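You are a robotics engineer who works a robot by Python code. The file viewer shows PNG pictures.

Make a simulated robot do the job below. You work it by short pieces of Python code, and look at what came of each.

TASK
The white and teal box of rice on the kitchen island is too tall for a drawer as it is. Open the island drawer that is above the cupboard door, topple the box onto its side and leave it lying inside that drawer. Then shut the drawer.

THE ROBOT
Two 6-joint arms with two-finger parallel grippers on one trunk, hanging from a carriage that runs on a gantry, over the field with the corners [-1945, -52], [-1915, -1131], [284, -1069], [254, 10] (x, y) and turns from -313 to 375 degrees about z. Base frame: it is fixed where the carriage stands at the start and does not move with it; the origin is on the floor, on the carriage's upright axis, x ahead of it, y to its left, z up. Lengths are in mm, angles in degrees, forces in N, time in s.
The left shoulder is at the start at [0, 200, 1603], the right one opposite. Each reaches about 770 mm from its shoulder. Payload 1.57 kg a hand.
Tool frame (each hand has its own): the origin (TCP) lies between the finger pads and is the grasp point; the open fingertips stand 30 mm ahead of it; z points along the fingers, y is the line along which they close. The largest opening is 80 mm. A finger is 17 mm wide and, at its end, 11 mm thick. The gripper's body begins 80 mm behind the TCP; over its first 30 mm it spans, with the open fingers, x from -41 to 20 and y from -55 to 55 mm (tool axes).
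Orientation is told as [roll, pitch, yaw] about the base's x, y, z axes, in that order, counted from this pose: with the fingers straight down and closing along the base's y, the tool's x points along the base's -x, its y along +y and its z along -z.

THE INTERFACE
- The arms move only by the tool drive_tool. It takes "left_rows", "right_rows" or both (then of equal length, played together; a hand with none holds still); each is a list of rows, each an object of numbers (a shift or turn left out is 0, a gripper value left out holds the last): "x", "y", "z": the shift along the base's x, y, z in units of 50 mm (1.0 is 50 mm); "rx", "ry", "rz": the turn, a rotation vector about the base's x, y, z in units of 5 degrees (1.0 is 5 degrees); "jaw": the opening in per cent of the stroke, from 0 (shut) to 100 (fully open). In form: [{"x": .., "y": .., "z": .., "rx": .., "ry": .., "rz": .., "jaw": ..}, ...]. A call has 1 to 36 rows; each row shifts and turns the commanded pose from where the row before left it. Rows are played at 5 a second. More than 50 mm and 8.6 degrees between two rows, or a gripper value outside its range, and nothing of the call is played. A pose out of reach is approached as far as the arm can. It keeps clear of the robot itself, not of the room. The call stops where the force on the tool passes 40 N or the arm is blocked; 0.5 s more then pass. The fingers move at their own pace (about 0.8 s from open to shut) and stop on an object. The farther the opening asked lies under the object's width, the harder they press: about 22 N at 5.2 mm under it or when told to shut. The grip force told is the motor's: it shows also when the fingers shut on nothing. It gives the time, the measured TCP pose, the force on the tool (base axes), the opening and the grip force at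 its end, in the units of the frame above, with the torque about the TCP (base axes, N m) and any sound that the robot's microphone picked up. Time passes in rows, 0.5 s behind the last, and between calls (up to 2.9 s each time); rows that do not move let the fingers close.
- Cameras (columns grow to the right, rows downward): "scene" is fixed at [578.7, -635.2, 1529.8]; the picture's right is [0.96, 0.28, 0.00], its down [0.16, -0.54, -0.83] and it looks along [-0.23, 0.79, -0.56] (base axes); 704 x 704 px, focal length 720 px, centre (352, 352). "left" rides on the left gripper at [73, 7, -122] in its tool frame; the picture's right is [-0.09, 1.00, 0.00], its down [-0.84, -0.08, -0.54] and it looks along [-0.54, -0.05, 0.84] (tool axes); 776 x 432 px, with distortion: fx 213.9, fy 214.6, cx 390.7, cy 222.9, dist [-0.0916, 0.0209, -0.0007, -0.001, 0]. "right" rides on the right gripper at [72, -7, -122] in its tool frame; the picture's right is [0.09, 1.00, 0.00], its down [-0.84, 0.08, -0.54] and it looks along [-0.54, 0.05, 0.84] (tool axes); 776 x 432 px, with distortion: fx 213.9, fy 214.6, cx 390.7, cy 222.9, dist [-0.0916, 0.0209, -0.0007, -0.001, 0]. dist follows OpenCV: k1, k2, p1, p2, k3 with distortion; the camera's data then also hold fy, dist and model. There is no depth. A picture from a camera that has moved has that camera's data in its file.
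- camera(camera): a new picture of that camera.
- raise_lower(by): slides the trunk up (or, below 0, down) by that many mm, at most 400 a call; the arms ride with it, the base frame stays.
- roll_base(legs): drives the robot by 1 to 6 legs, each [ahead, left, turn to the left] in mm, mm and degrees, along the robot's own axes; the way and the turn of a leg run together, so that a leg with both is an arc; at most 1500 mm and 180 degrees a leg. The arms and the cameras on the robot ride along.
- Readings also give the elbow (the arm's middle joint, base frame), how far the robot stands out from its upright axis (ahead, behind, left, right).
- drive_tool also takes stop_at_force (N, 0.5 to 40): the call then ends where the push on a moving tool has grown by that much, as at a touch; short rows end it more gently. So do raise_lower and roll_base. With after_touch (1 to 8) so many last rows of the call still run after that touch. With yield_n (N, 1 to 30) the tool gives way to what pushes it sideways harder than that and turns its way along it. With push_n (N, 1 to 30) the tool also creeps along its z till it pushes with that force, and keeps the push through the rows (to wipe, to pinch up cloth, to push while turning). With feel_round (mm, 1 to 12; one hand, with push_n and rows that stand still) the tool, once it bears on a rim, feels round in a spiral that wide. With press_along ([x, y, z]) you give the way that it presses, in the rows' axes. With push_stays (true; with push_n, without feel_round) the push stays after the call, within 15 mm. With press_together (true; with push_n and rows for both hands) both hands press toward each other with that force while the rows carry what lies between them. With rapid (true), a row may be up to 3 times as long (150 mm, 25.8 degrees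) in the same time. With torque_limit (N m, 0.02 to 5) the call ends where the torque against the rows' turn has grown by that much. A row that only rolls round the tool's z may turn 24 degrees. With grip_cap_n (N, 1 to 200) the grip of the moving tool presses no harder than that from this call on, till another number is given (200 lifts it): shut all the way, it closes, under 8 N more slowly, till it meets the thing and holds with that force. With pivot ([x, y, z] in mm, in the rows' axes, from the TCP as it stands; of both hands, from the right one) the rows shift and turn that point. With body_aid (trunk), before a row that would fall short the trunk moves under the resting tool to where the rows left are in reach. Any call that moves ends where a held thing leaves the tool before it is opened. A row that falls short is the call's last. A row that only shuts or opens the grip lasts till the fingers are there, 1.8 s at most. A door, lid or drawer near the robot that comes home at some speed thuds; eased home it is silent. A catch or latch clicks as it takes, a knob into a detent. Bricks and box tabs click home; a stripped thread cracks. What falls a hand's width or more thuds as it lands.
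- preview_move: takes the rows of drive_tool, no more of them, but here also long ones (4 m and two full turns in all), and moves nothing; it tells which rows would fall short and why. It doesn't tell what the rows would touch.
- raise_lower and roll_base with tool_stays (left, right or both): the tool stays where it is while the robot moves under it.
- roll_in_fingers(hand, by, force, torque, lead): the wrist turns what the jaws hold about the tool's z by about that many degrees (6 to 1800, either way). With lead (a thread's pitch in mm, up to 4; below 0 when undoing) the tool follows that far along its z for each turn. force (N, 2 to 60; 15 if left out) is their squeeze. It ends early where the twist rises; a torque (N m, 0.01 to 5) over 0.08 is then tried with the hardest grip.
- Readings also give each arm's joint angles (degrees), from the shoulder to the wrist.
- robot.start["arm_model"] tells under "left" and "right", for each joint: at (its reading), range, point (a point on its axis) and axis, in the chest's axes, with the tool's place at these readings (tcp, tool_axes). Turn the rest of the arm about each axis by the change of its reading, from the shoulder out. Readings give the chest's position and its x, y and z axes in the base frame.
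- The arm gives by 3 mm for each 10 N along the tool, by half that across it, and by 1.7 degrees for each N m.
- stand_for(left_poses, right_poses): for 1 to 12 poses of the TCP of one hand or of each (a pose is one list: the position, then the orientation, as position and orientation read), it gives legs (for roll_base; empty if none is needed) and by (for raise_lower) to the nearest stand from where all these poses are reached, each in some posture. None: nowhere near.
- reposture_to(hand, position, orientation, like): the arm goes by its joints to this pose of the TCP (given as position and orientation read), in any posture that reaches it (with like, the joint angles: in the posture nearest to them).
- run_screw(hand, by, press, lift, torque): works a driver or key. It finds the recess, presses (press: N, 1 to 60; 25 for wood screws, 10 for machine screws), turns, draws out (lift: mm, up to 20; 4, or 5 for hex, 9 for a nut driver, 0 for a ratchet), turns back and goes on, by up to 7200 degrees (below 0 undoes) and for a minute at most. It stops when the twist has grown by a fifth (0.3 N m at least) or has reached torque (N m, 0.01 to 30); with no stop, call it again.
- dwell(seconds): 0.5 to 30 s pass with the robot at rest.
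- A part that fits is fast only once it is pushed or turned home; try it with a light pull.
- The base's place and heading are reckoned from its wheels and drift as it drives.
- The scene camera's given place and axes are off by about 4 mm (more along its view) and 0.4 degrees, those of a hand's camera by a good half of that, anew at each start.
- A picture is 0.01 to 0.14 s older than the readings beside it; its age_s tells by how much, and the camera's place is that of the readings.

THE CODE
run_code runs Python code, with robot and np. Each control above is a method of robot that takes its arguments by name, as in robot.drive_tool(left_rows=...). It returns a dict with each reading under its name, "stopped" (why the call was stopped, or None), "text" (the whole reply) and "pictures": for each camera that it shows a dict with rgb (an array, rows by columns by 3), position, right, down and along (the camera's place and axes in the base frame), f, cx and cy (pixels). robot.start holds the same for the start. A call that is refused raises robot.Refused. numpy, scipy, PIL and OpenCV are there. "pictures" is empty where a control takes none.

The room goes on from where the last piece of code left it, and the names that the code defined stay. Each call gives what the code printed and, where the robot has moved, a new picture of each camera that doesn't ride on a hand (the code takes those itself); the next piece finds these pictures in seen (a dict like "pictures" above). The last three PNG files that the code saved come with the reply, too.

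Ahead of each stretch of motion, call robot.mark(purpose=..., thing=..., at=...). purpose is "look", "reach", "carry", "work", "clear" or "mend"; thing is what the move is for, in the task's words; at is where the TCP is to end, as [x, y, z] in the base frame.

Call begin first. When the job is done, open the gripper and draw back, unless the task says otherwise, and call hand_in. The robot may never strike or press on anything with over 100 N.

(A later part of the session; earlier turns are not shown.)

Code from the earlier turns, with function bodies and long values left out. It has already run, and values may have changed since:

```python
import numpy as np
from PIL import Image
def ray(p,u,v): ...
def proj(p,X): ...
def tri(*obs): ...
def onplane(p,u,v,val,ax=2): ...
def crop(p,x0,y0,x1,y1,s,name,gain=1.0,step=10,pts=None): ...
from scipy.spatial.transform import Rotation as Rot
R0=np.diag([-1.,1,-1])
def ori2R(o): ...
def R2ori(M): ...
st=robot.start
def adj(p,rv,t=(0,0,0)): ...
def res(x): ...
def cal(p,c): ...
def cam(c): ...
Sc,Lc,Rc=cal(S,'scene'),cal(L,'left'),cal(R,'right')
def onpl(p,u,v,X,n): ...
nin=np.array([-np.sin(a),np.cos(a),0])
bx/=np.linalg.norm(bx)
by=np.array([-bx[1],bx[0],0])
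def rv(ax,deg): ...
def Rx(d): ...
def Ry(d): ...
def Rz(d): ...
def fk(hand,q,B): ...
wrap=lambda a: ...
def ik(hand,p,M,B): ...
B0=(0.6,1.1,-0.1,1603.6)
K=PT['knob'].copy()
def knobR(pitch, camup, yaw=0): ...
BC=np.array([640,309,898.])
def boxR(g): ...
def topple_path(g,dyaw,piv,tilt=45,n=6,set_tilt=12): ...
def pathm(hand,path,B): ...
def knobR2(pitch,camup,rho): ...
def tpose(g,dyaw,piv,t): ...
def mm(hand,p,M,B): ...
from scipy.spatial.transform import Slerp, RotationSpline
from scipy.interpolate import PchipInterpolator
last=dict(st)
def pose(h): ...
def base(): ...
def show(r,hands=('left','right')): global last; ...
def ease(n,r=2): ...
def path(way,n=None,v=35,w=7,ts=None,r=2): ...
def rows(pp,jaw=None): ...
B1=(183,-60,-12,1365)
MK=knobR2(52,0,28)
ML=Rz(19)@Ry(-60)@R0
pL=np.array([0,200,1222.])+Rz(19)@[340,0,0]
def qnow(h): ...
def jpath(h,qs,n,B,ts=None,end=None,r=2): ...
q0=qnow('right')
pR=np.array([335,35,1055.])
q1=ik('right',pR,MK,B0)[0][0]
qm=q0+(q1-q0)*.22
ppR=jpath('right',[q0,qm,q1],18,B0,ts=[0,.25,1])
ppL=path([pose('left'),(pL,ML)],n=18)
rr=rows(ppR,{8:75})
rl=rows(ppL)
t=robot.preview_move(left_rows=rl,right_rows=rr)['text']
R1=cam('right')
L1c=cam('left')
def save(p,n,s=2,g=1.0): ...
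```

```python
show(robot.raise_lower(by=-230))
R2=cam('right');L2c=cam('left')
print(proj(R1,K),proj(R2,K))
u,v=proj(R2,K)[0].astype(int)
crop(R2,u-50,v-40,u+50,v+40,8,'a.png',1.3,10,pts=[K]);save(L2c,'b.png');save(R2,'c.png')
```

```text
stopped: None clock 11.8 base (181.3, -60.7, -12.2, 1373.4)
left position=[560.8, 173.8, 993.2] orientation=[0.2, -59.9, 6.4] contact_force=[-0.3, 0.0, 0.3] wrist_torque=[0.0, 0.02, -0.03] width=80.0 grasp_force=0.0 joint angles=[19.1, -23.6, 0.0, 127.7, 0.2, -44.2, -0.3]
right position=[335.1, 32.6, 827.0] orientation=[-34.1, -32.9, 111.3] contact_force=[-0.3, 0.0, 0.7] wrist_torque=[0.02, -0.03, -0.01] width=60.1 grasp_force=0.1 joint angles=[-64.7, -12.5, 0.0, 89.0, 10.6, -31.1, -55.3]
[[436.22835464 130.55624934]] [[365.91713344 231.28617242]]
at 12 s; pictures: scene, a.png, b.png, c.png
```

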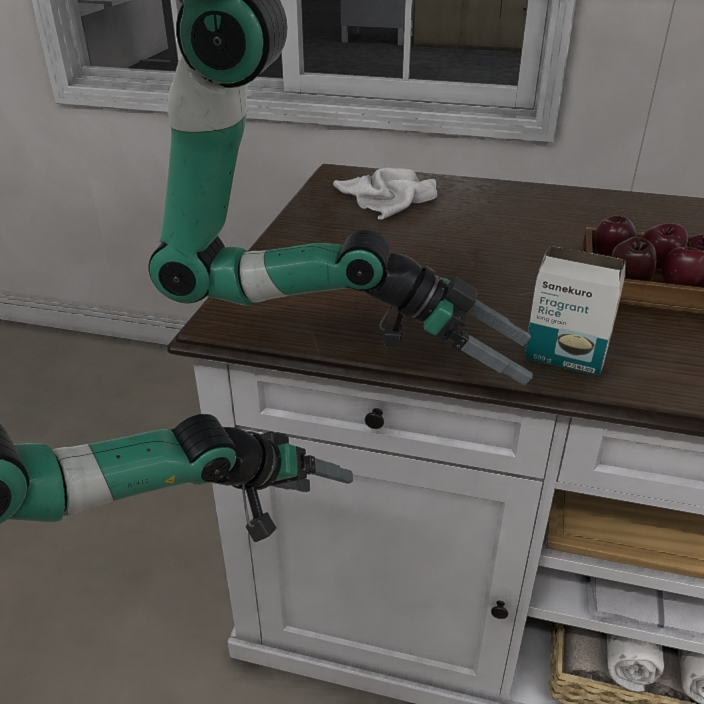

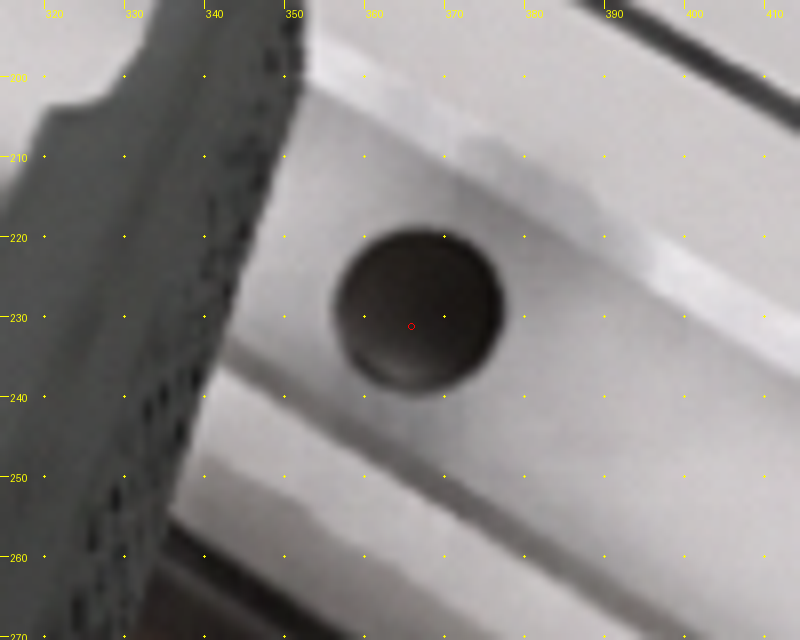

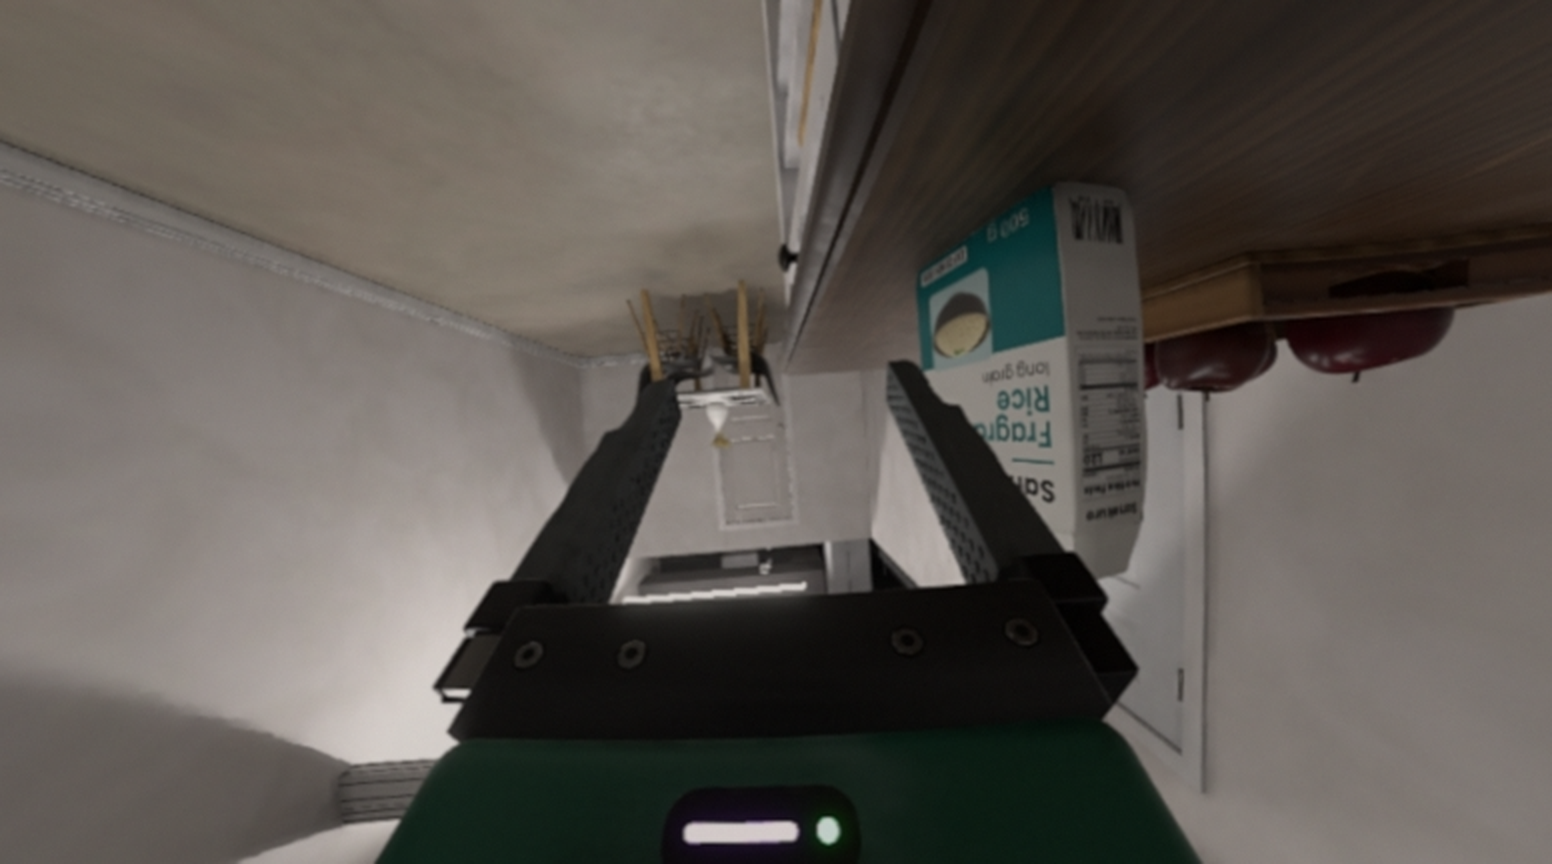

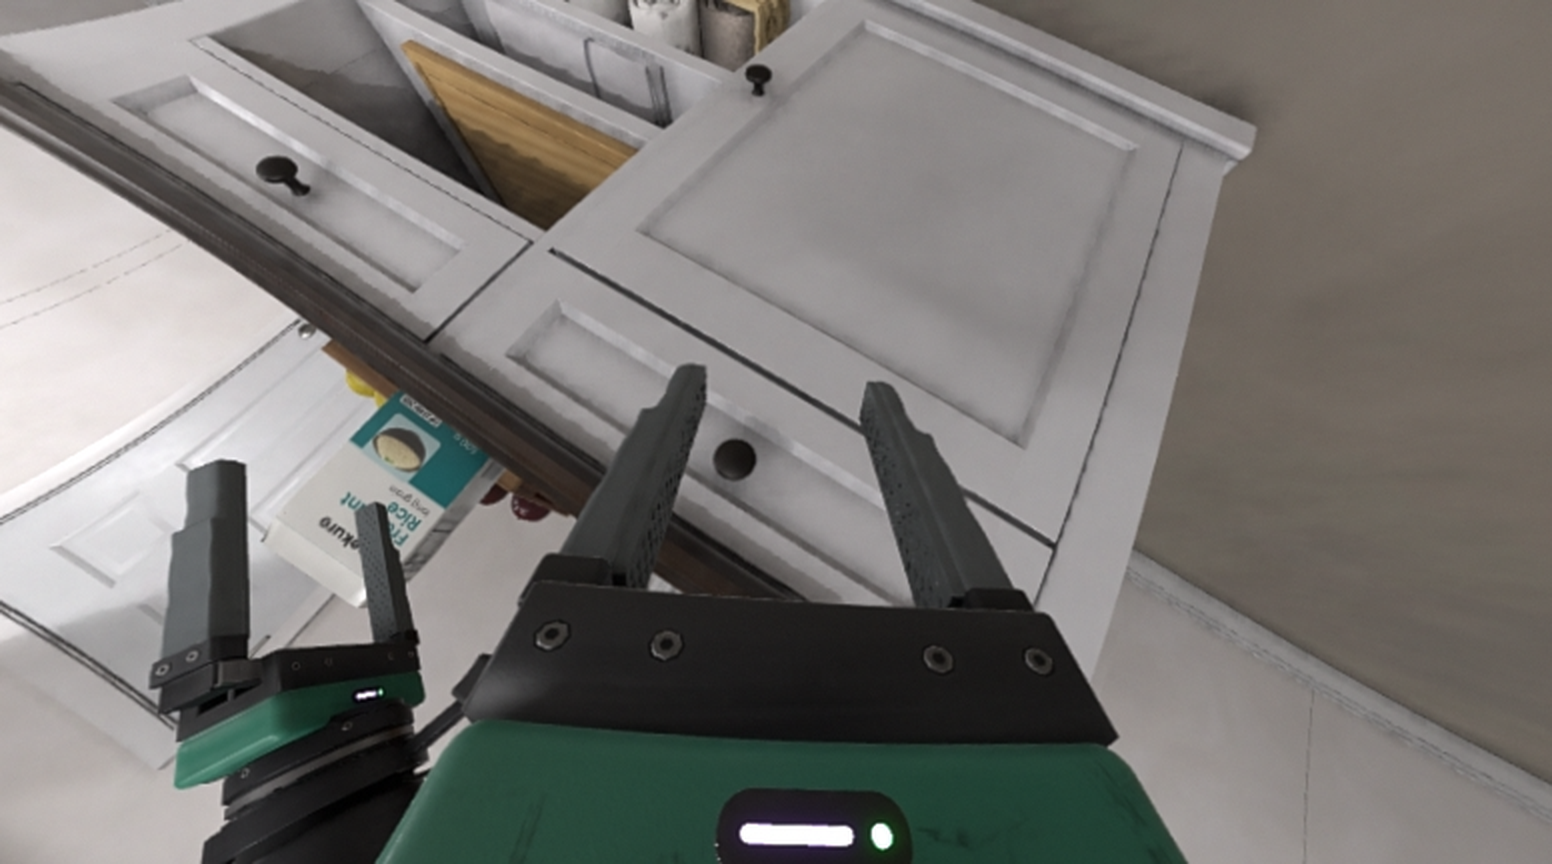

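```python
print(tri((R1,437.2,129.8),(R2,366.8,229.3)), tri((R1,437.2,129.8),(R2,366.8,229.3),(Rc,514.3,183.3),(Sc,374,419.3)))
print('panel corners',tri((R1,354,78),(R2,279,149)),tri((R1,333.5,96),(R2,253,177)),'drawer bl',tri((R1,560.5,172),(R2,528,274)))
print('base',tri((R1,435,137.5),(Rc,527,184)))
crop(L2c,440,80,600,300,5,'a.png',1.5);crop(L1c,430,0,590,110,7,'b.png',1.5);crop(R1,215,105,335,215,8,'c.png',1.3)
```

```text
(array([372.5, 201.9, 800.5]), [0.6, 0.6]) (array([372.6, 202.9, 800.9]), [1.1, 0.9, 0.4, 1.7])
panel corners (array([590. , 226.3, 756.9]), [0.1, 0.1]) (array([593.5, 230.3, 823. ]), [1.3, 1.3]) drawer bl (array([123.1, 213.2, 721.6]), [0.3, 0.3])
base (array([372.1, 228.1, 795.8]), [1.3, 1.3])
at 12 s; pictures: a.png, b.png, c.png
```

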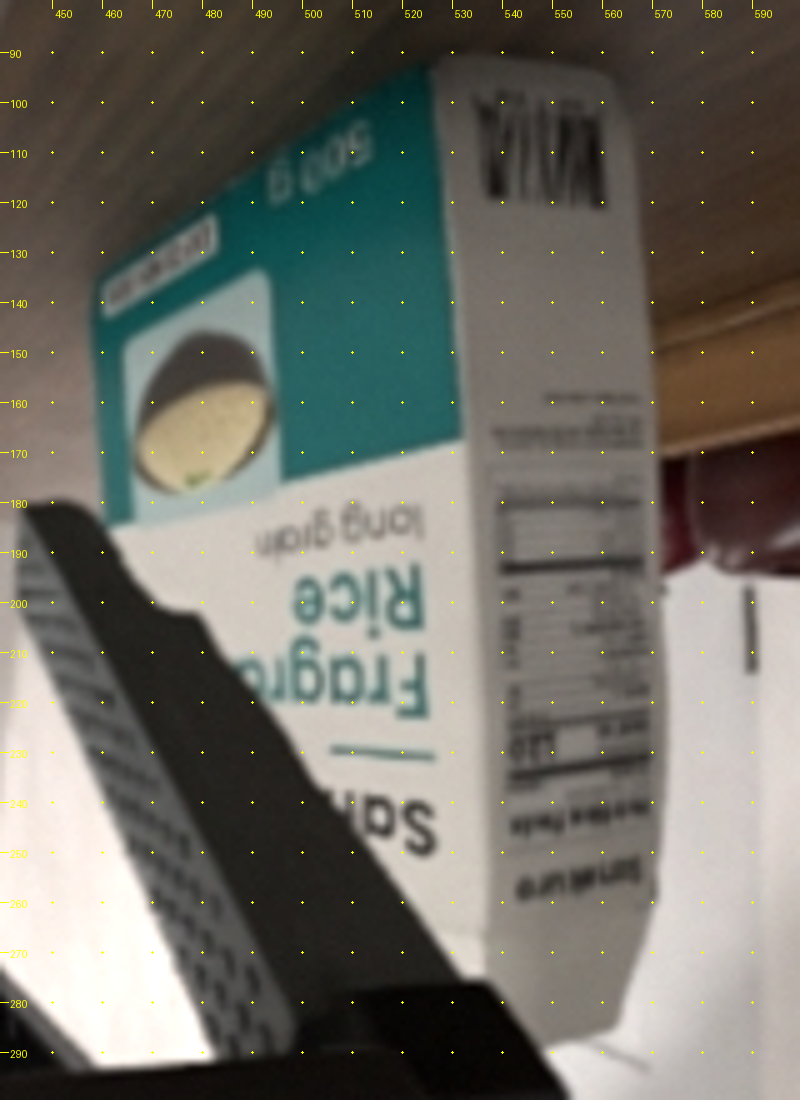

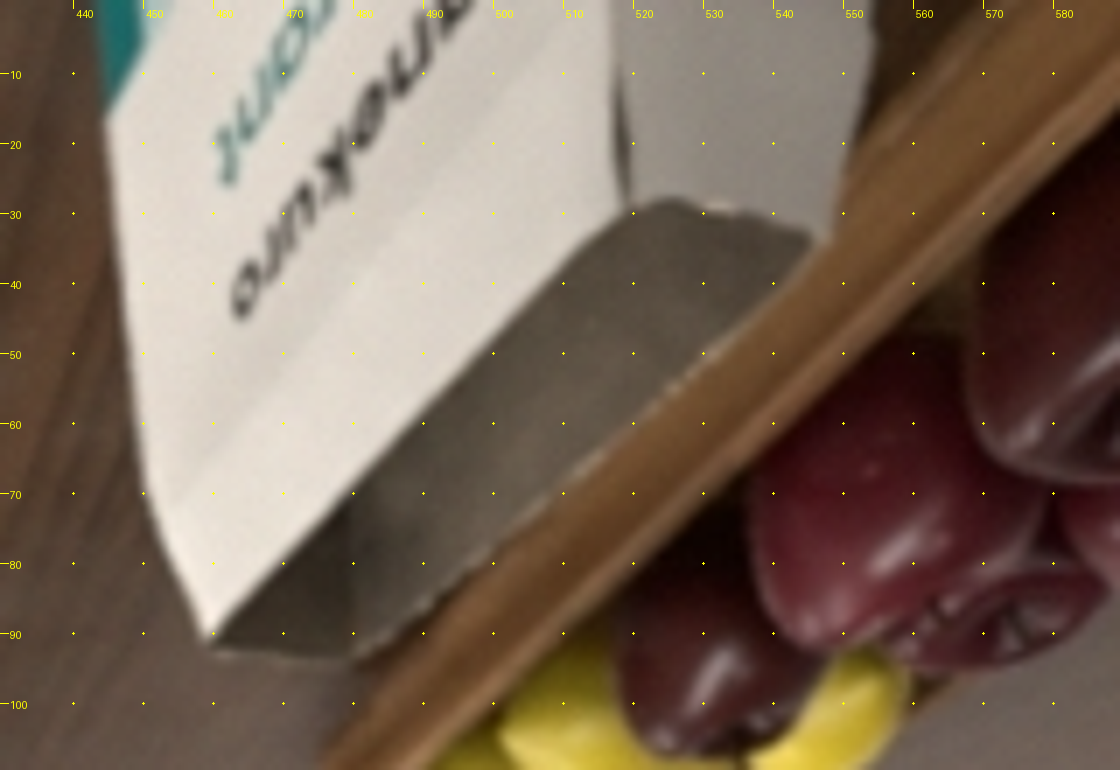

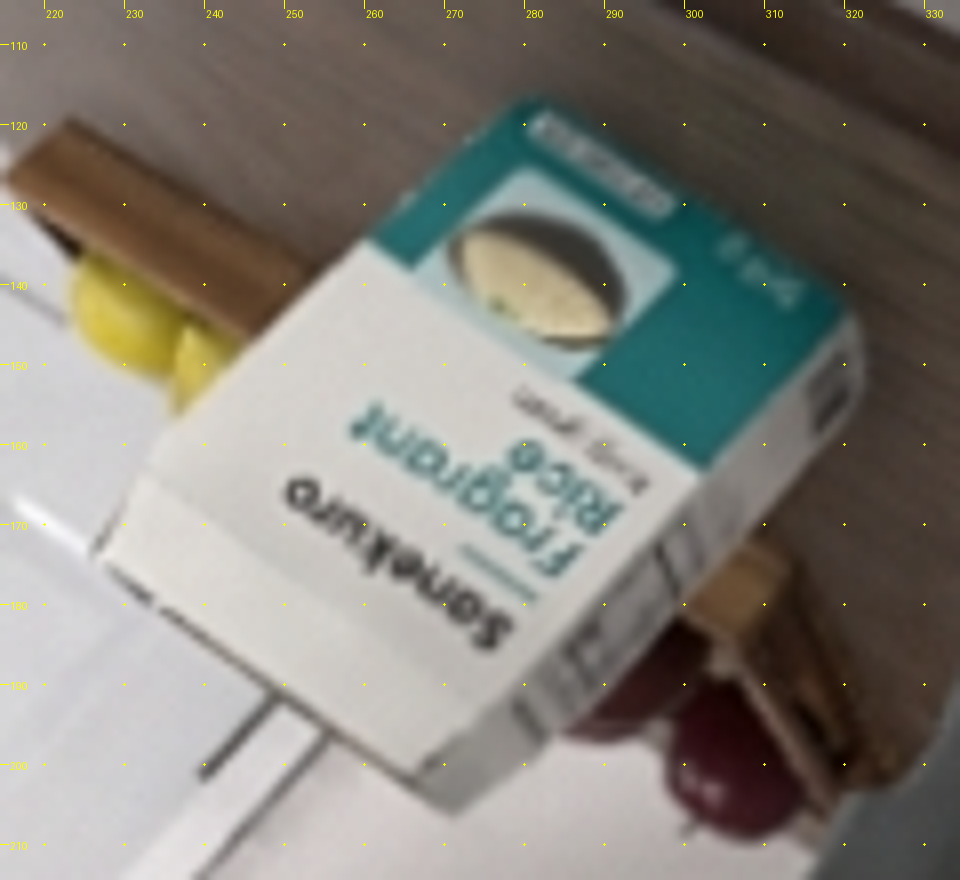

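```python
K=np.array([372.5,202.3,800.6]);GK=K-13*MK[:,2]+nin*1.0
rr=rows(path([pose('right'),(GK,MK)],v=25))
t=robot.preview_move(right_rows=rr)['text'];print(t);assert 'every row' in t
robot.mark(purpose='reach',thing='knob of the island drawer above the cupboard door',at=GK.round().tolist())
show(robot.drive_tool(right_rows=rr),['right']);print(GK)
R3=cam('right');crop(R3,300,130,490,300,5,'a.png',1.3,10,pts=[K,pose('right')[0]+13*pose('right')[1][:,2]])
```

```text
every row is in reach
stopped: None clock 14.0 base (181.2, -60.8, -12.2, 1373.7)
right position=[366.6, 193.4, 809.7] orientation=[-34.3, -33.0, 111.8] contact_force=[-0.2, 0.0, 0.6] wrist_torque=[-0.03, 0.01, 0.02] width=60.1 grasp_force=0.0 joint angles=[-76.6, 24.6, 0.0, 35.4, -11.8, -14.2, -26.8]
  | right joints allow a turn about the tool's z of: [200.0, -140.0]
[367.88934012 195.16404216 809.64503857]
at 14 s; pictures: scene, a.png
```

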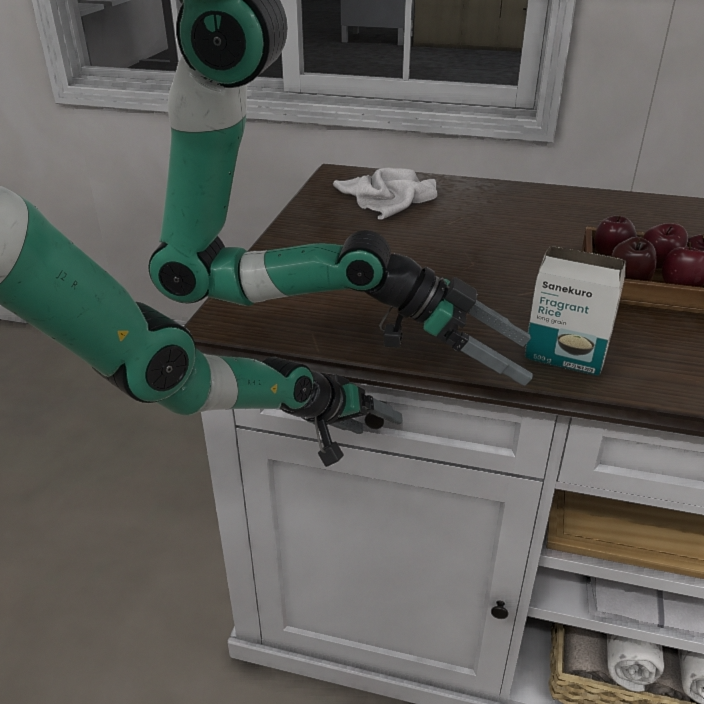

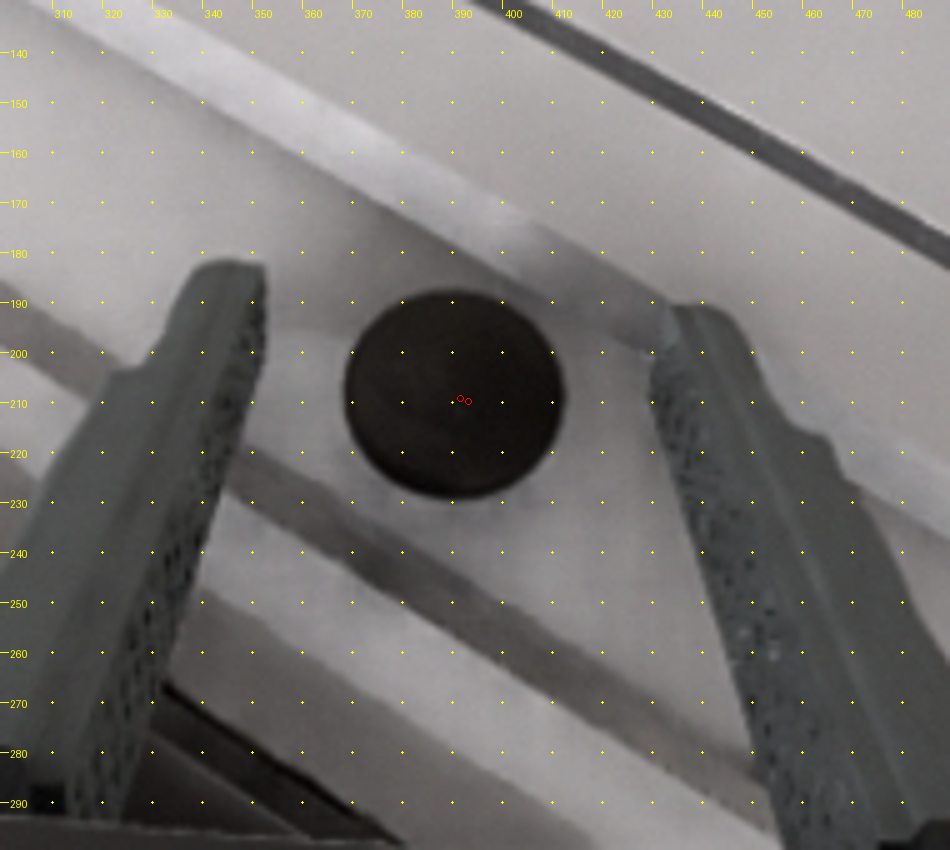

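```python
d=-1.8*pose('right')[1][:,1]/50
show(robot.drive_tool(right_rows=[dict(x=d[0],y=d[1],z=d[2],jaw=0),dict(jaw=0),dict(jaw=0)]),['right'])
a=np.radians(1.65);nin=np.array([-np.sin(a),np.cos(a),0]);ex=np.array([np.cos(a),np.sin(a),0])
def lin(dirv,steps): return [dict(x=float(dirv[0]*s/50),y=float(dirv[1]*s/50),z=float(dirv[2]*s/50)) for s in steps]
steps=[3,6,10,14]+[16]*10+[14,12,10,9,8,7,6,4,2];print(sum(steps))
print(robot.preview_move(right_rows=lin(-nin,steps))['text'])
```

```text
stopped: None clock 14.7 base (181.2, -60.7, -12.2, 1373.8)
right position=[368.3, 194.6, 809.7] orientation=[-34.4, -33.1, 112.0] contact_force=[-0.1, 0.1, 2.3] wrist_torque=[0.07, -0.03, -0.03] width=31.3 grasp_force=21.7 joint angles=[-76.4, 24.8, 0.0, 35.1, -11.2, -13.9, -27.6]
  | right joints allow a turn about the tool's z of: [200.0, -140.0]
265
every row is in reach
at 15 s; pictures: scene
```

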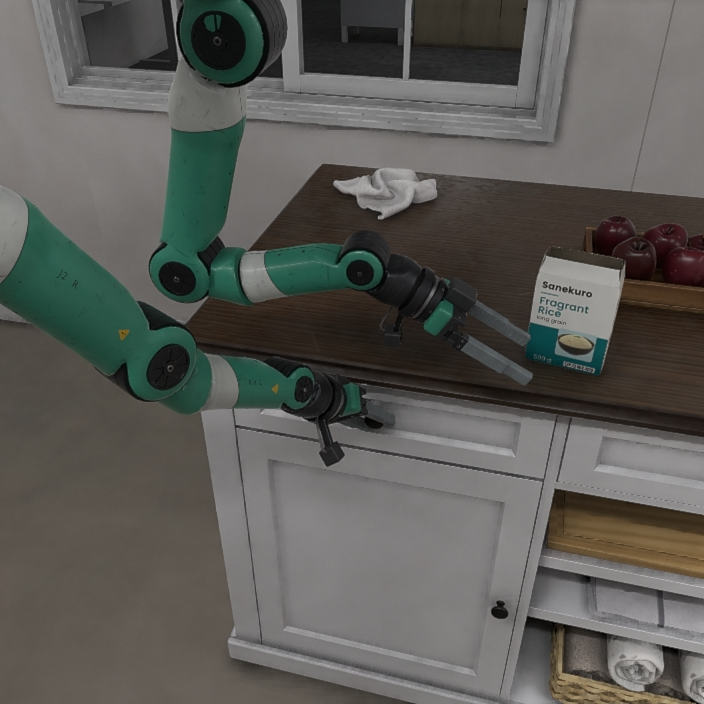

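```python
pK0,MK0=pose('right')
robot.mark(purpose='work',thing='island drawer above the cupboard door (pull open)',at=(pK0-265*nin).round().tolist())
show(robot.drive_tool(right_rows=lin(-nin,steps),yield_n=10),['right'])
S3=cam('scene');R4=cam('right');L4=cam('left');save(S3,'a.png',2,1.2);save(R4,'b.png');save(L4,'c.png',2,1.3)
```

```text
stopped: None clock 19.8 base (181.1, -60.3, -12.2, 1373.8)
right position=[375.7, -69.0, 810.5] orientation=[-34.2, -33.3, 112.1] contact_force=[-1.4, 2.8, 5.7] wrist_torque=[-0.01, 0.12, 0.18] width=31.3 grasp_force=21.6 joint angles=[-27.8, -15.2, 0.0, 86.7, 46.1, -45.6, -111.8]
  | right joints allow a turn about the tool's z of: [280.0, -60.0]
at 20 s; pictures: scene, a.png, b.png, c.png
```

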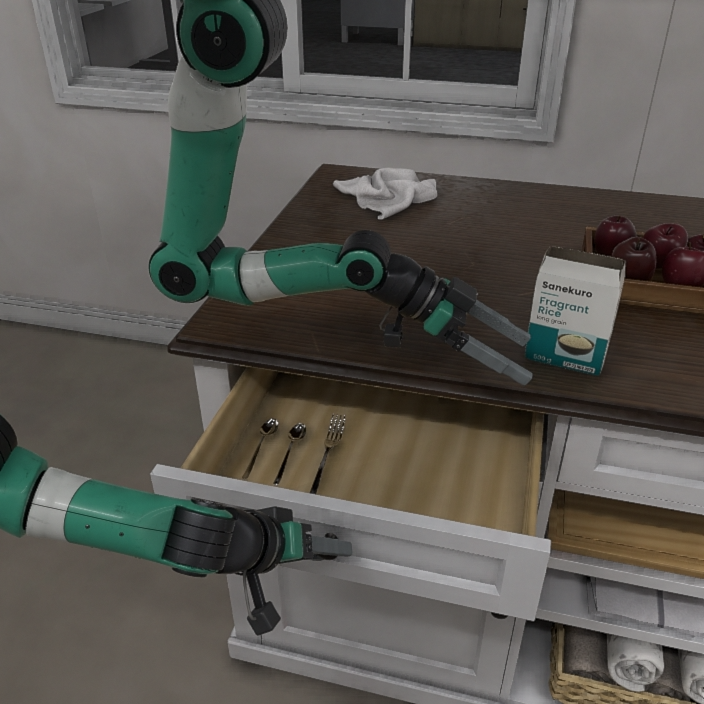

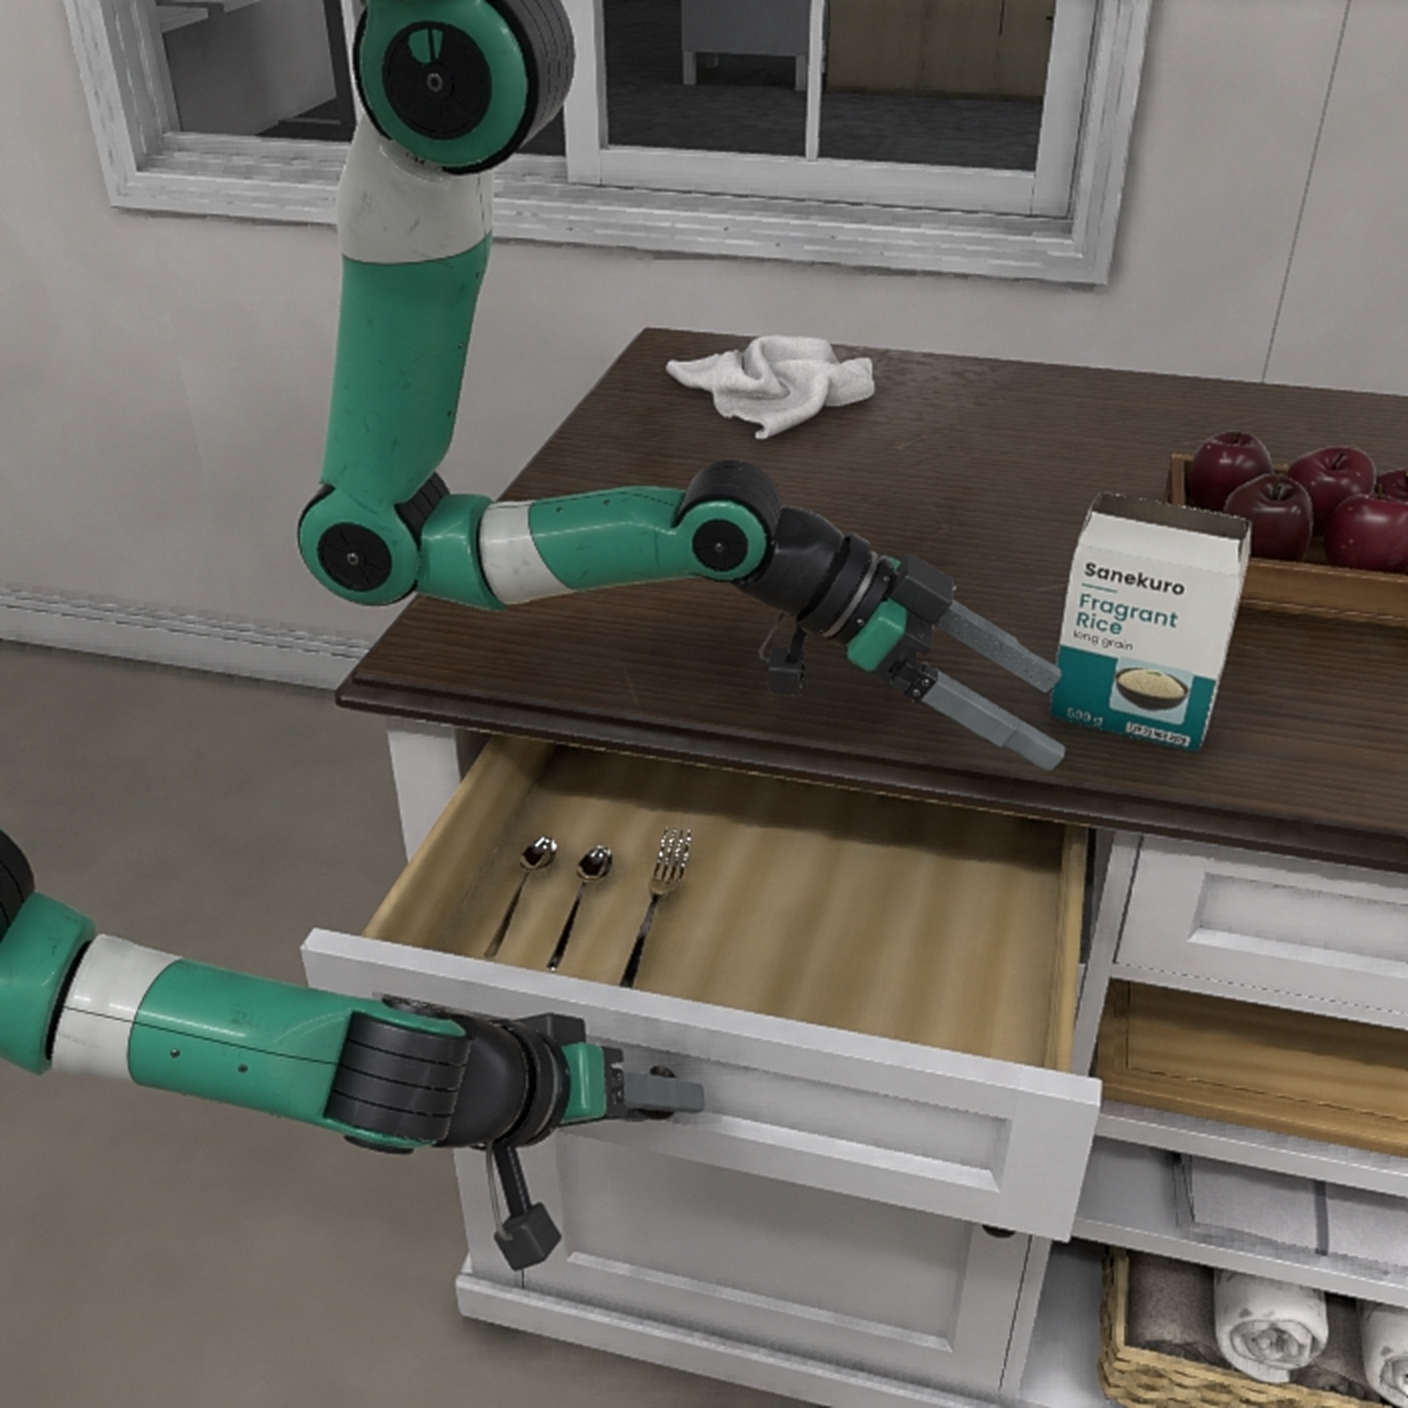

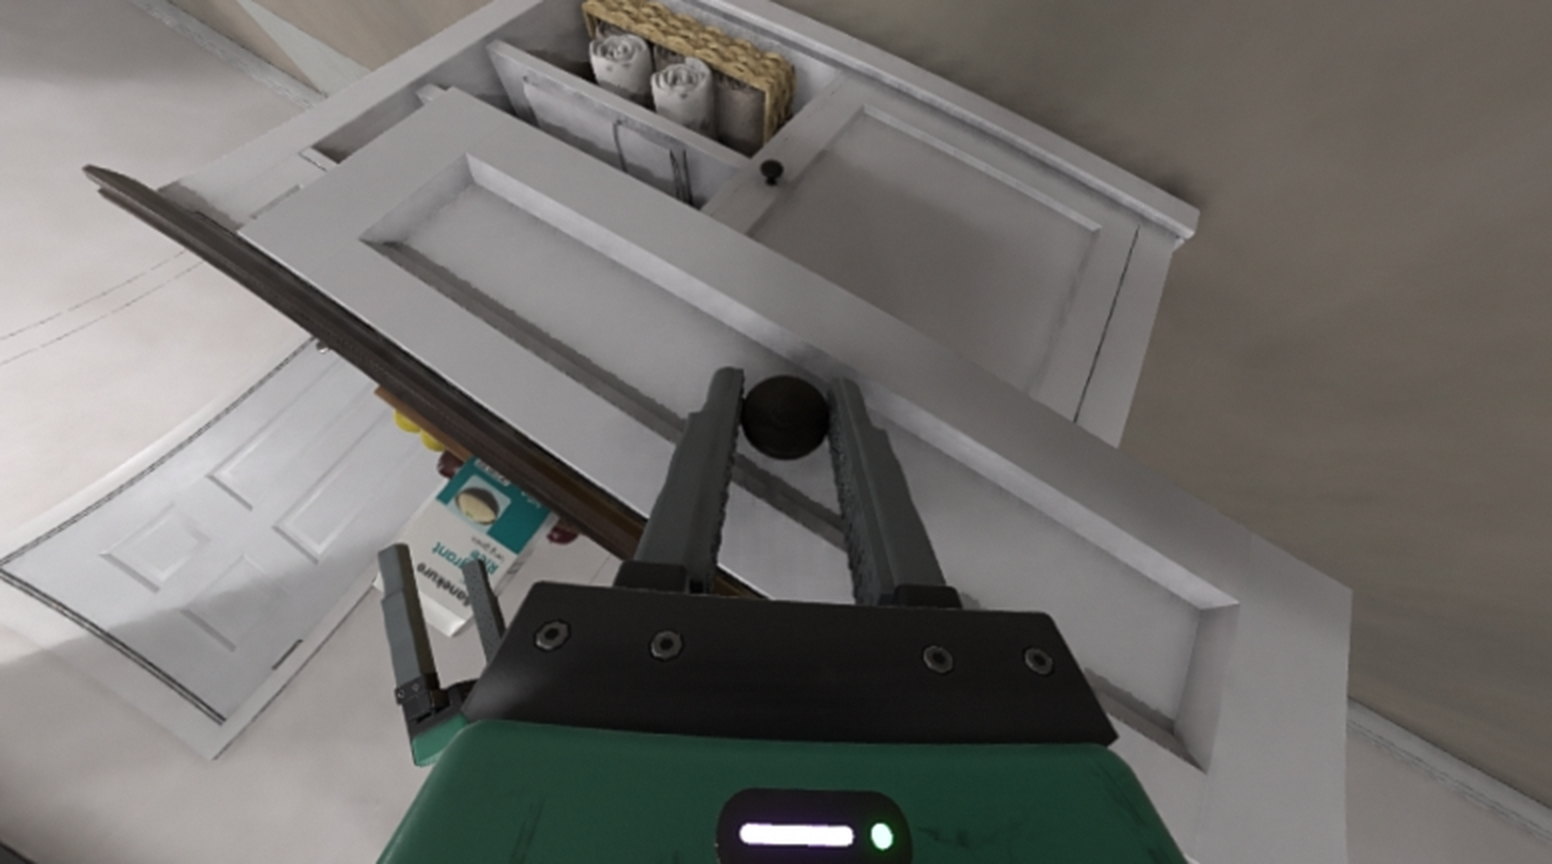

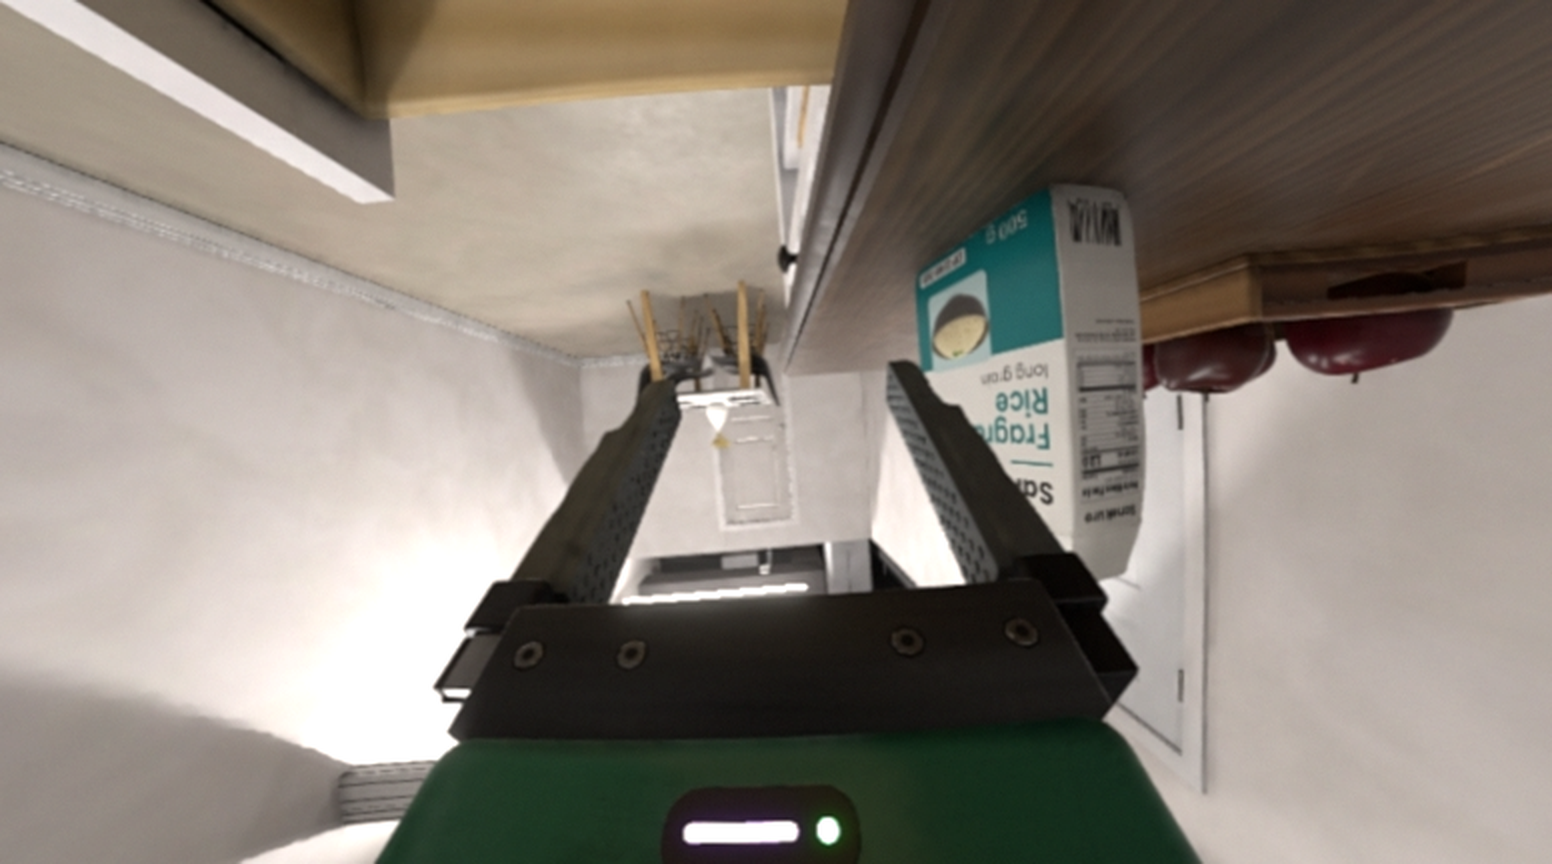

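```python
print('front top right outer',tri((S3,550,551),(R4,118,115.5),(L4,180,101.5)))
print('front top right inner',tri((S3,550.5,540),(L4,196.5,99.5)))
F=tri((S3,550,551),(R4,118,115.5),(L4,180,101.5))[0]
print('front top left',onplane(S3,151,473.5,F[2]))
print('wall top at front',onpl(L4,194.5,59,F+19*nin,nin),onpl(S3,535,536,F+19*nin,nin))
for z in (845,852):
    print(z,'right wall inner/outer',onplane(S3,532,430,z),onplane(S3,542,430,z),onplane(S3,523,530,z),onplane(S3,535,530,z),'L',onplane(L4,300,47,z),onplane(L4,183,54,z),'left wall',onplane(S3,190,465,z))
for z in (730,745):
    print(z,'fork',onplane(S3,346,415,z),onplane(S3,316,492,z),'spoon',onplane(S3,270,425,z),'floor left',onplane(S3,245,440,z))
print('box tl',tri((L2c,532.5,167.5),(R1,302.5,163.5)),'tr',tri((L2c,460.5,185),(R1,260,134),(L1c,444.5,17)))
print('flb',tri((L2c,525.5,92),(R1,320,143)),'frb',tri((L2c,457.5,135),(R1,280,115.5)))
print('top fl',tri((L1c,519,29),(R1,266.5,202),(Sc,545.5,255)),'top fr',tri((L1c,459,91.5),(R1,226.5,174),(Sc,619,269.5)))
print('top bl',tri((L1c,548,34),(L2c,563,285),(Sc,549,245.5)),'top br',tri((L1c,480,94),(Sc,625,260)))
print('crease bl',tri((L1c,554.5,5),(L2c,571,260)))
TL=tri((L2c,532.5,167.5),(R1,302.5,163.5))[0]
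for u,v in[(565,96),(571,167),(573,220),(571,260),(537,267),(536,220)]:
    X=onpl(L2c,u,v,TL,bx);print(X,round((X-TL)@by,1))
print('lip',onplane(L4,416,42,875),onplane(L4,424,0,875),onplane(S3,500,403,875))
crop(S3,140,350,580,640,3,'a.png',1.3,20)
```

```text
front top right outer (array([646.8, -33.7, 854.9]), [1.3, 1.2, 0.3])
front top right inner (array([645.8, -15.1, 854.6]), [0.3, 0.3])
front top left [131.6 -45.2 854.9]
wall top at front [646.4 -14.7 811.1] [627.7 -15.2 856.3]
845 right wall inner/outer [609.4 193.6 845. ] [623.3 197.5 845. ] [6.136e+02 8.000e-01 8.450e+02] [627.8   4.8 845. ] L [598.8 111.3 845. ] [597.9  14.8 845. ] left wall [168.   -7.3 845. ]
852 right wall inner/outer [609.1 185.1 852. ] [622.8 189.  852. ] [613.3  -5.7 852. ] [627.3  -1.7 852. ] L [590.2 113.8 852. ] [589.3  22.  852. ] left wall [172.2 -13.8 852. ]
730 fork [302.  285.3 730. ] [309.9  97.5 730. ] spoon [185.2 224.4 730. ] floor left [159.3 177.5 730. ]
745 fork [307.2 268.  745. ] [315.   83.7 745. ] spoon [192.6 208.3 745. ] floor left [167.2 162.2 745. ]
box tl (array([581.3, 293.2, 963.7]), [2.6, 2.6]) tr (array([693.6, 276.9, 962.6]), [2.7, 2.4, 0.6])
flb (array([591.8, 302.7, 896.1]), [1.8, 1.8]) frb (array([699.6, 282.2, 896.1]), [0.9, 0.9])
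top fl (array([ 589.6,  300.8, 1068.9]), [0.8, 1.5, 1.3]) top fr (array([ 686.9,  283.4, 1069.7]), [1.5, 2.0, 1.3])
top bl (array([ 591.5,  330.1, 1071.5]), [0.4, 0.4, 0.5]) top br (array([ 694.4,  316.1, 1070.1]), [0.6, 0.6])
crease bl (array([ 588.8,  336.1, 1048.4]), [0.3, 0.3])
[588.1 338.5 903. ] 45.8
[588.2 339.4 965.6] 46.7
[ 588.1  338.9 1012.5] 46.2
[ 587.6  335.4 1048.1] 42.7
[ 581.6  295.4 1048.3] 2.2
[ 581.7  295.8 1008.8] 2.6
lip [561.2 200.3 875. ] [531.4 199.3 875. ] [559.  204.8 875. ]
at 20 s; pictures: a.png
```

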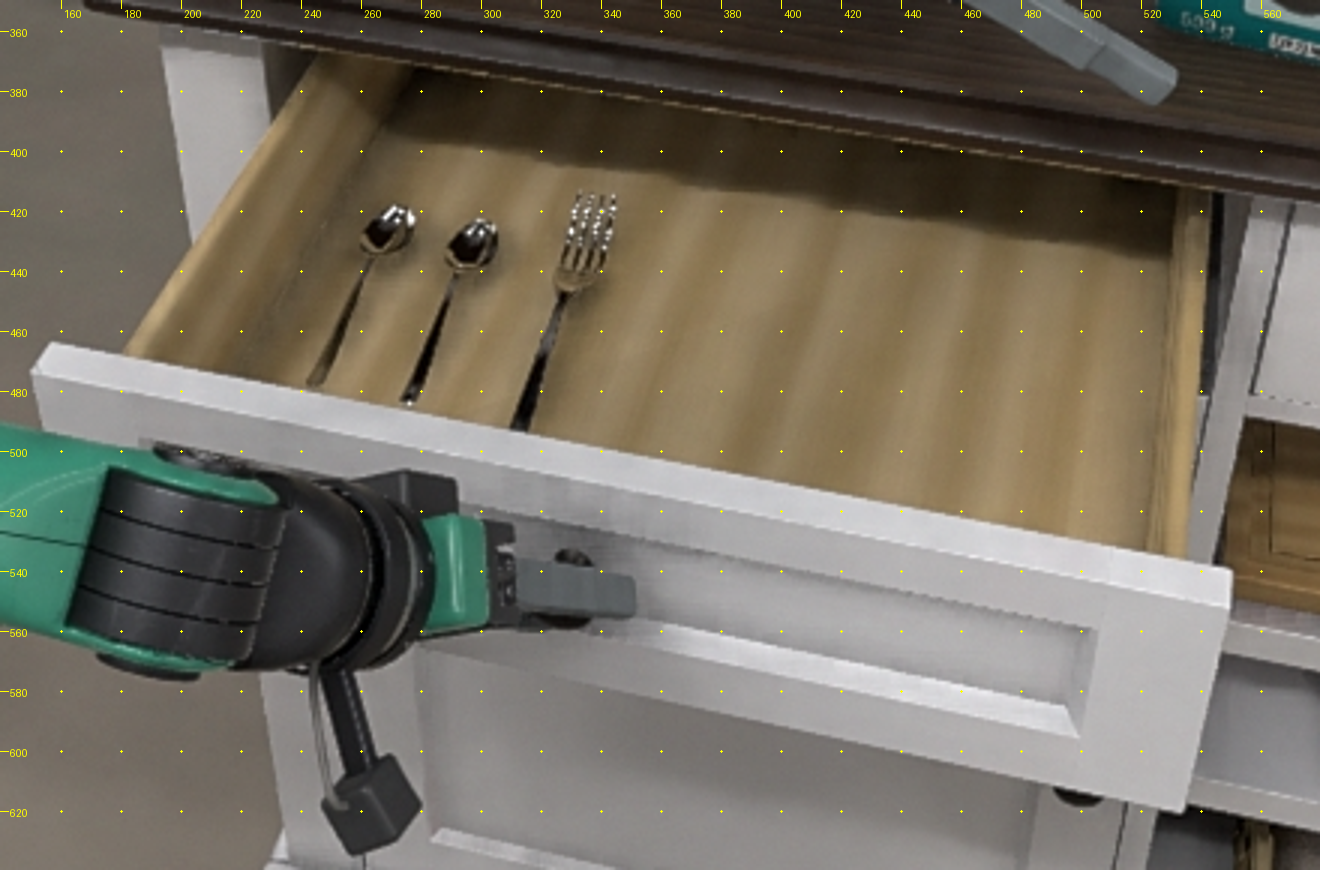

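```python
BC=np.array([640.7,308.6,896.]);BY=-8.3;GH=130;GAM=18
HD=1.65
def tpose2(t,piv,g=GAM,yawd=HD):
    d=-(Rz(yawd)@[1,0,0]);T=rv(np.cross([0,0,1],d),t+1e-9)
    return piv+T@(-22.5*d+[0,0,GH]),T@Rz(90+yawd-BY)@boxR(g),d
def BfromL(sx,sy,hd,z): o=Rz(hd)@[0,199.6,0];return (sx-o[0],sy-o[1],hd,z)
piv=np.array([553,112,745.])
resu=[]
for sx in range(100,241,20):
  for sy in range(-280,-59,20):
    for z in range(1370,1461,10):
        B=BfromL(sx,sy,0,z)
        p1,M1,d=tpose2(45,piv)
        me=pathm('left',[(p1,M1),(p1+90*d-[0,0,40],M1)],B)[0]
        tmin=next((t for t in range(0,46,2) if pathm('left',[tpose2(t,piv)[:2]],B)[0]>3),99)
        if tmin>20 or me<3: continue
        bk=max((round(float(pathm('left',[(K-nin*s-13*knobR2(pit,0,rho)[:,2],knobR2(pit,0,rho)) for s in(-3,130,264,285)],B)[0]),1),pit,rho) for pit in(52,55) for rho in(20,30,40,50))
        if bk[0]>2: resu.append((tmin,sx,sy,z,round(float(me),1),bk))
resu.sort()
for r in resu[:60]:print(r)
```

```text
(14, 160, -220, 1410, 14.1, (2.1, 55, 30))
(14, 160, -200, 1420, 14.5, (3.0, 55, 30))
(16, 120, -220, 1380, 17.2, (5.8, 55, 40))
(16, 140, -220, 1400, 17.1, (4.1, 55, 30))
(18, 100, -200, 1380, 20.6, (5.1, 55, 40))
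(18, 100, -180, 1400, 22.2, (2.4, 55, 40))
(18, 120, -240, 1370, 15.0, (4.7, 55, 30))
(18, 120, -220, 1390, 19.4, (3.5, 55, 30))
(18, 120, -200, 1400, 20.3, (2.1, 55, 40))
(18, 140, -240, 1390, 16.0, (2.3, 55, 30))
(20, 100, -220, 1370, 18.0, (7.4, 55, 40))
(20, 100, -220, 1380, 20.1, (2.6, 55, 40))
(20, 100, -200, 1390, 21.4, (3.9, 55, 40))
(20, 120, -240, 1380, 17.2, (3.6, 55, 30))
(20, 120, -200, 1410, 15.2, (2.1, 55, 30))
at 20 s; pictures: none, as the robot has not moved
```

```python
p,M=pose('right');pe=p+[0,-55,25];Me=Rz(-14)@M
print(mm('right',pe,Me,base()))
rr=[dict(jaw=100),dict(jaw=100)]+rows(path([(p,M),(pe,Me)],n=6))
t=robot.preview_move(right_rows=rr)['text'];print(t);assert 'every row' in t
robot.mark(purpose='clear',thing='knob of the island drawer',at=pe.round().tolist())
show(robot.drive_tool(right_rows=rr),['right'])
assert last['stopped'] is None
G=BC+[0,0,GH];MB=boxR(GAM)
robot.mark(purpose='reach',thing='white and teal box of rice',at=G.round().tolist())
show(robot.raise_lower(by=228))
print(mm('left',G,MB,base()))
print('crate',onplane(S3,625,305,896),onplane(S3,700,312,896))
```

```text
(array([-18., -24.,  99., -42., -46., 104.]), 139, 127)
every row is in reach
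stopped: None clock 23.1 base (181.2, -60.7, -12.2, 1373.7)
right position=[378.7, -126.9, 833.7] orientation=[-33.9, -33.1, 97.9] contact_force=[0.7, -0.8, -0.2] wrist_torque=[-0.01, 0.03, 0.0] width=79.5 grasp_force=0.0 joint angles=[-17.6, -23.4, 0.0, 99.0, 41.5, -46.0, -103.8]
  | right joints allow a turn about the tool's z of: [270.0, -70.0]
stopped: None clock 26.3 base (180.4, -61.3, -12.2, 1601.7)
left position=[560.6, 174.7, 1220.5] orientation=[0.1, -59.8, 6.3] contact_force=[0.1, -0.6, 0.6] wrist_torque=[0.0, 0.0, -0.04] width=80.0 grasp_force=0.0 joint angles=[19.1, -23.7, 0.0, 127.2, 0.2, -43.7, -0.3]
right position=[378.2, -125.9, 1062.6] orientation=[-33.9, -33.1, 97.9] contact_force=[-0.6, -0.1, 0.0] wrist_torque=[0.0, 0.01, 0.01] width=79.5 grasp_force=0.1 joint angles=[-17.5, -23.4, 0.0, 98.7, 41.7, -45.9, -104.1]
(array([ 40.,  33.,  32.,  13., -52., -43.]), 6, 395)
crate [733.6 503.5 896. ] [853.7 513.9 896. ]
at 26 s; pictures: scene
```

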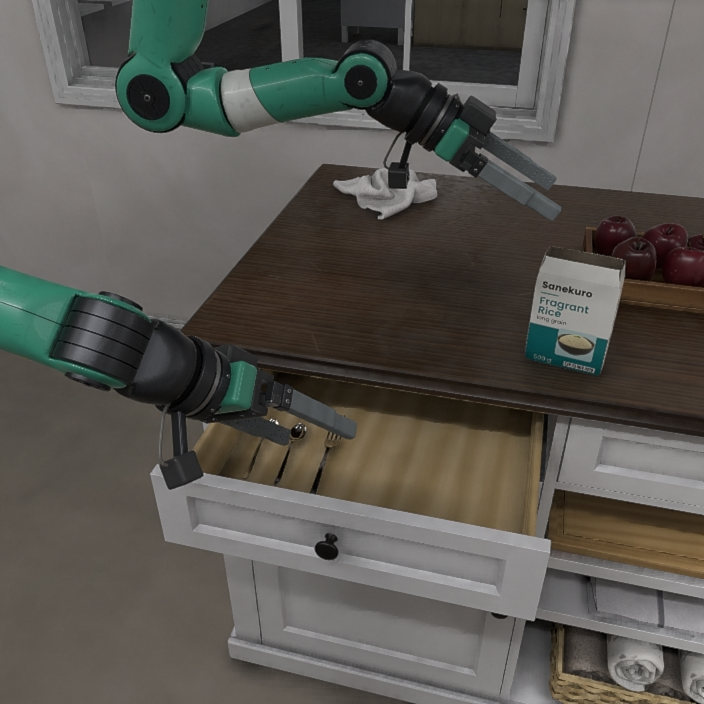

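```python
bx=Rz(BY)@[1,0,0];by=Rz(BY)@[0,1,0]
pre=G-22*bx+[0,0,84];Mp=boxR(42)
pp=path([pose('left'),(np.array([598,282,1160.]),Rz(-3)@Ry(-51)@R0),(pre,Mp)],v=30)
print([mm('left',*x,base())[0][4] for x in pp],[mm('left',*x,base())[0][4] for x in path([(pre,Mp),(G,MB)],n=7)])
rl=rows(pp);t=robot.preview_move(left_rows=rl)['text'];print(t);assert 'every row' in t
show(robot.drive_tool(left_rows=rl),['left'])
L5=cam('left')
cor=[BC+sx*56.5*bx+sy*22.5*by+[0,0,z] for sx in(-1,1) for sy in(-1,1) for z in(0,152)]
crop(L5,250,20,530,300,4,'a.png',1.5,20,pts=cor)
```

```text
[np.float64(-44.0), np.float64(-44.0), np.float64(-47.0), np.float64(-52.0), np.float64(-56.0), np.float64(-60.0), np.float64(-62.0), np.float64(-63.0), np.float64(-64.0), np.float64(-63.0)] [np.float64(-63.0), np.float64(-63.0), np.float64(-63.0), np.float64(-62.0), np.float64(-61.0), np.float64(-58.0), np.float64(-55.0), np.float64(-52.0)]
left hand would fall short: row 5, 6, 7, 8 (row 5: joint 5 at its end (1 is at the shoulder); short by 28.0 mm and 3.0 degrees; another posture of the arm reaches the last pose; with body_aid the robot looks for a place from which the rows are in reach)
Traceback (most recent call last):
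  File "code21", line 6, in <module>
    rl=rows(pp);t=robot.preview_move(left_rows=rl)['text'];print(t);assert 'every row' in t
                                                                           ^^^^^^^^^^^^^^^^
AssertionError
at 26 s; pictures: scene
```

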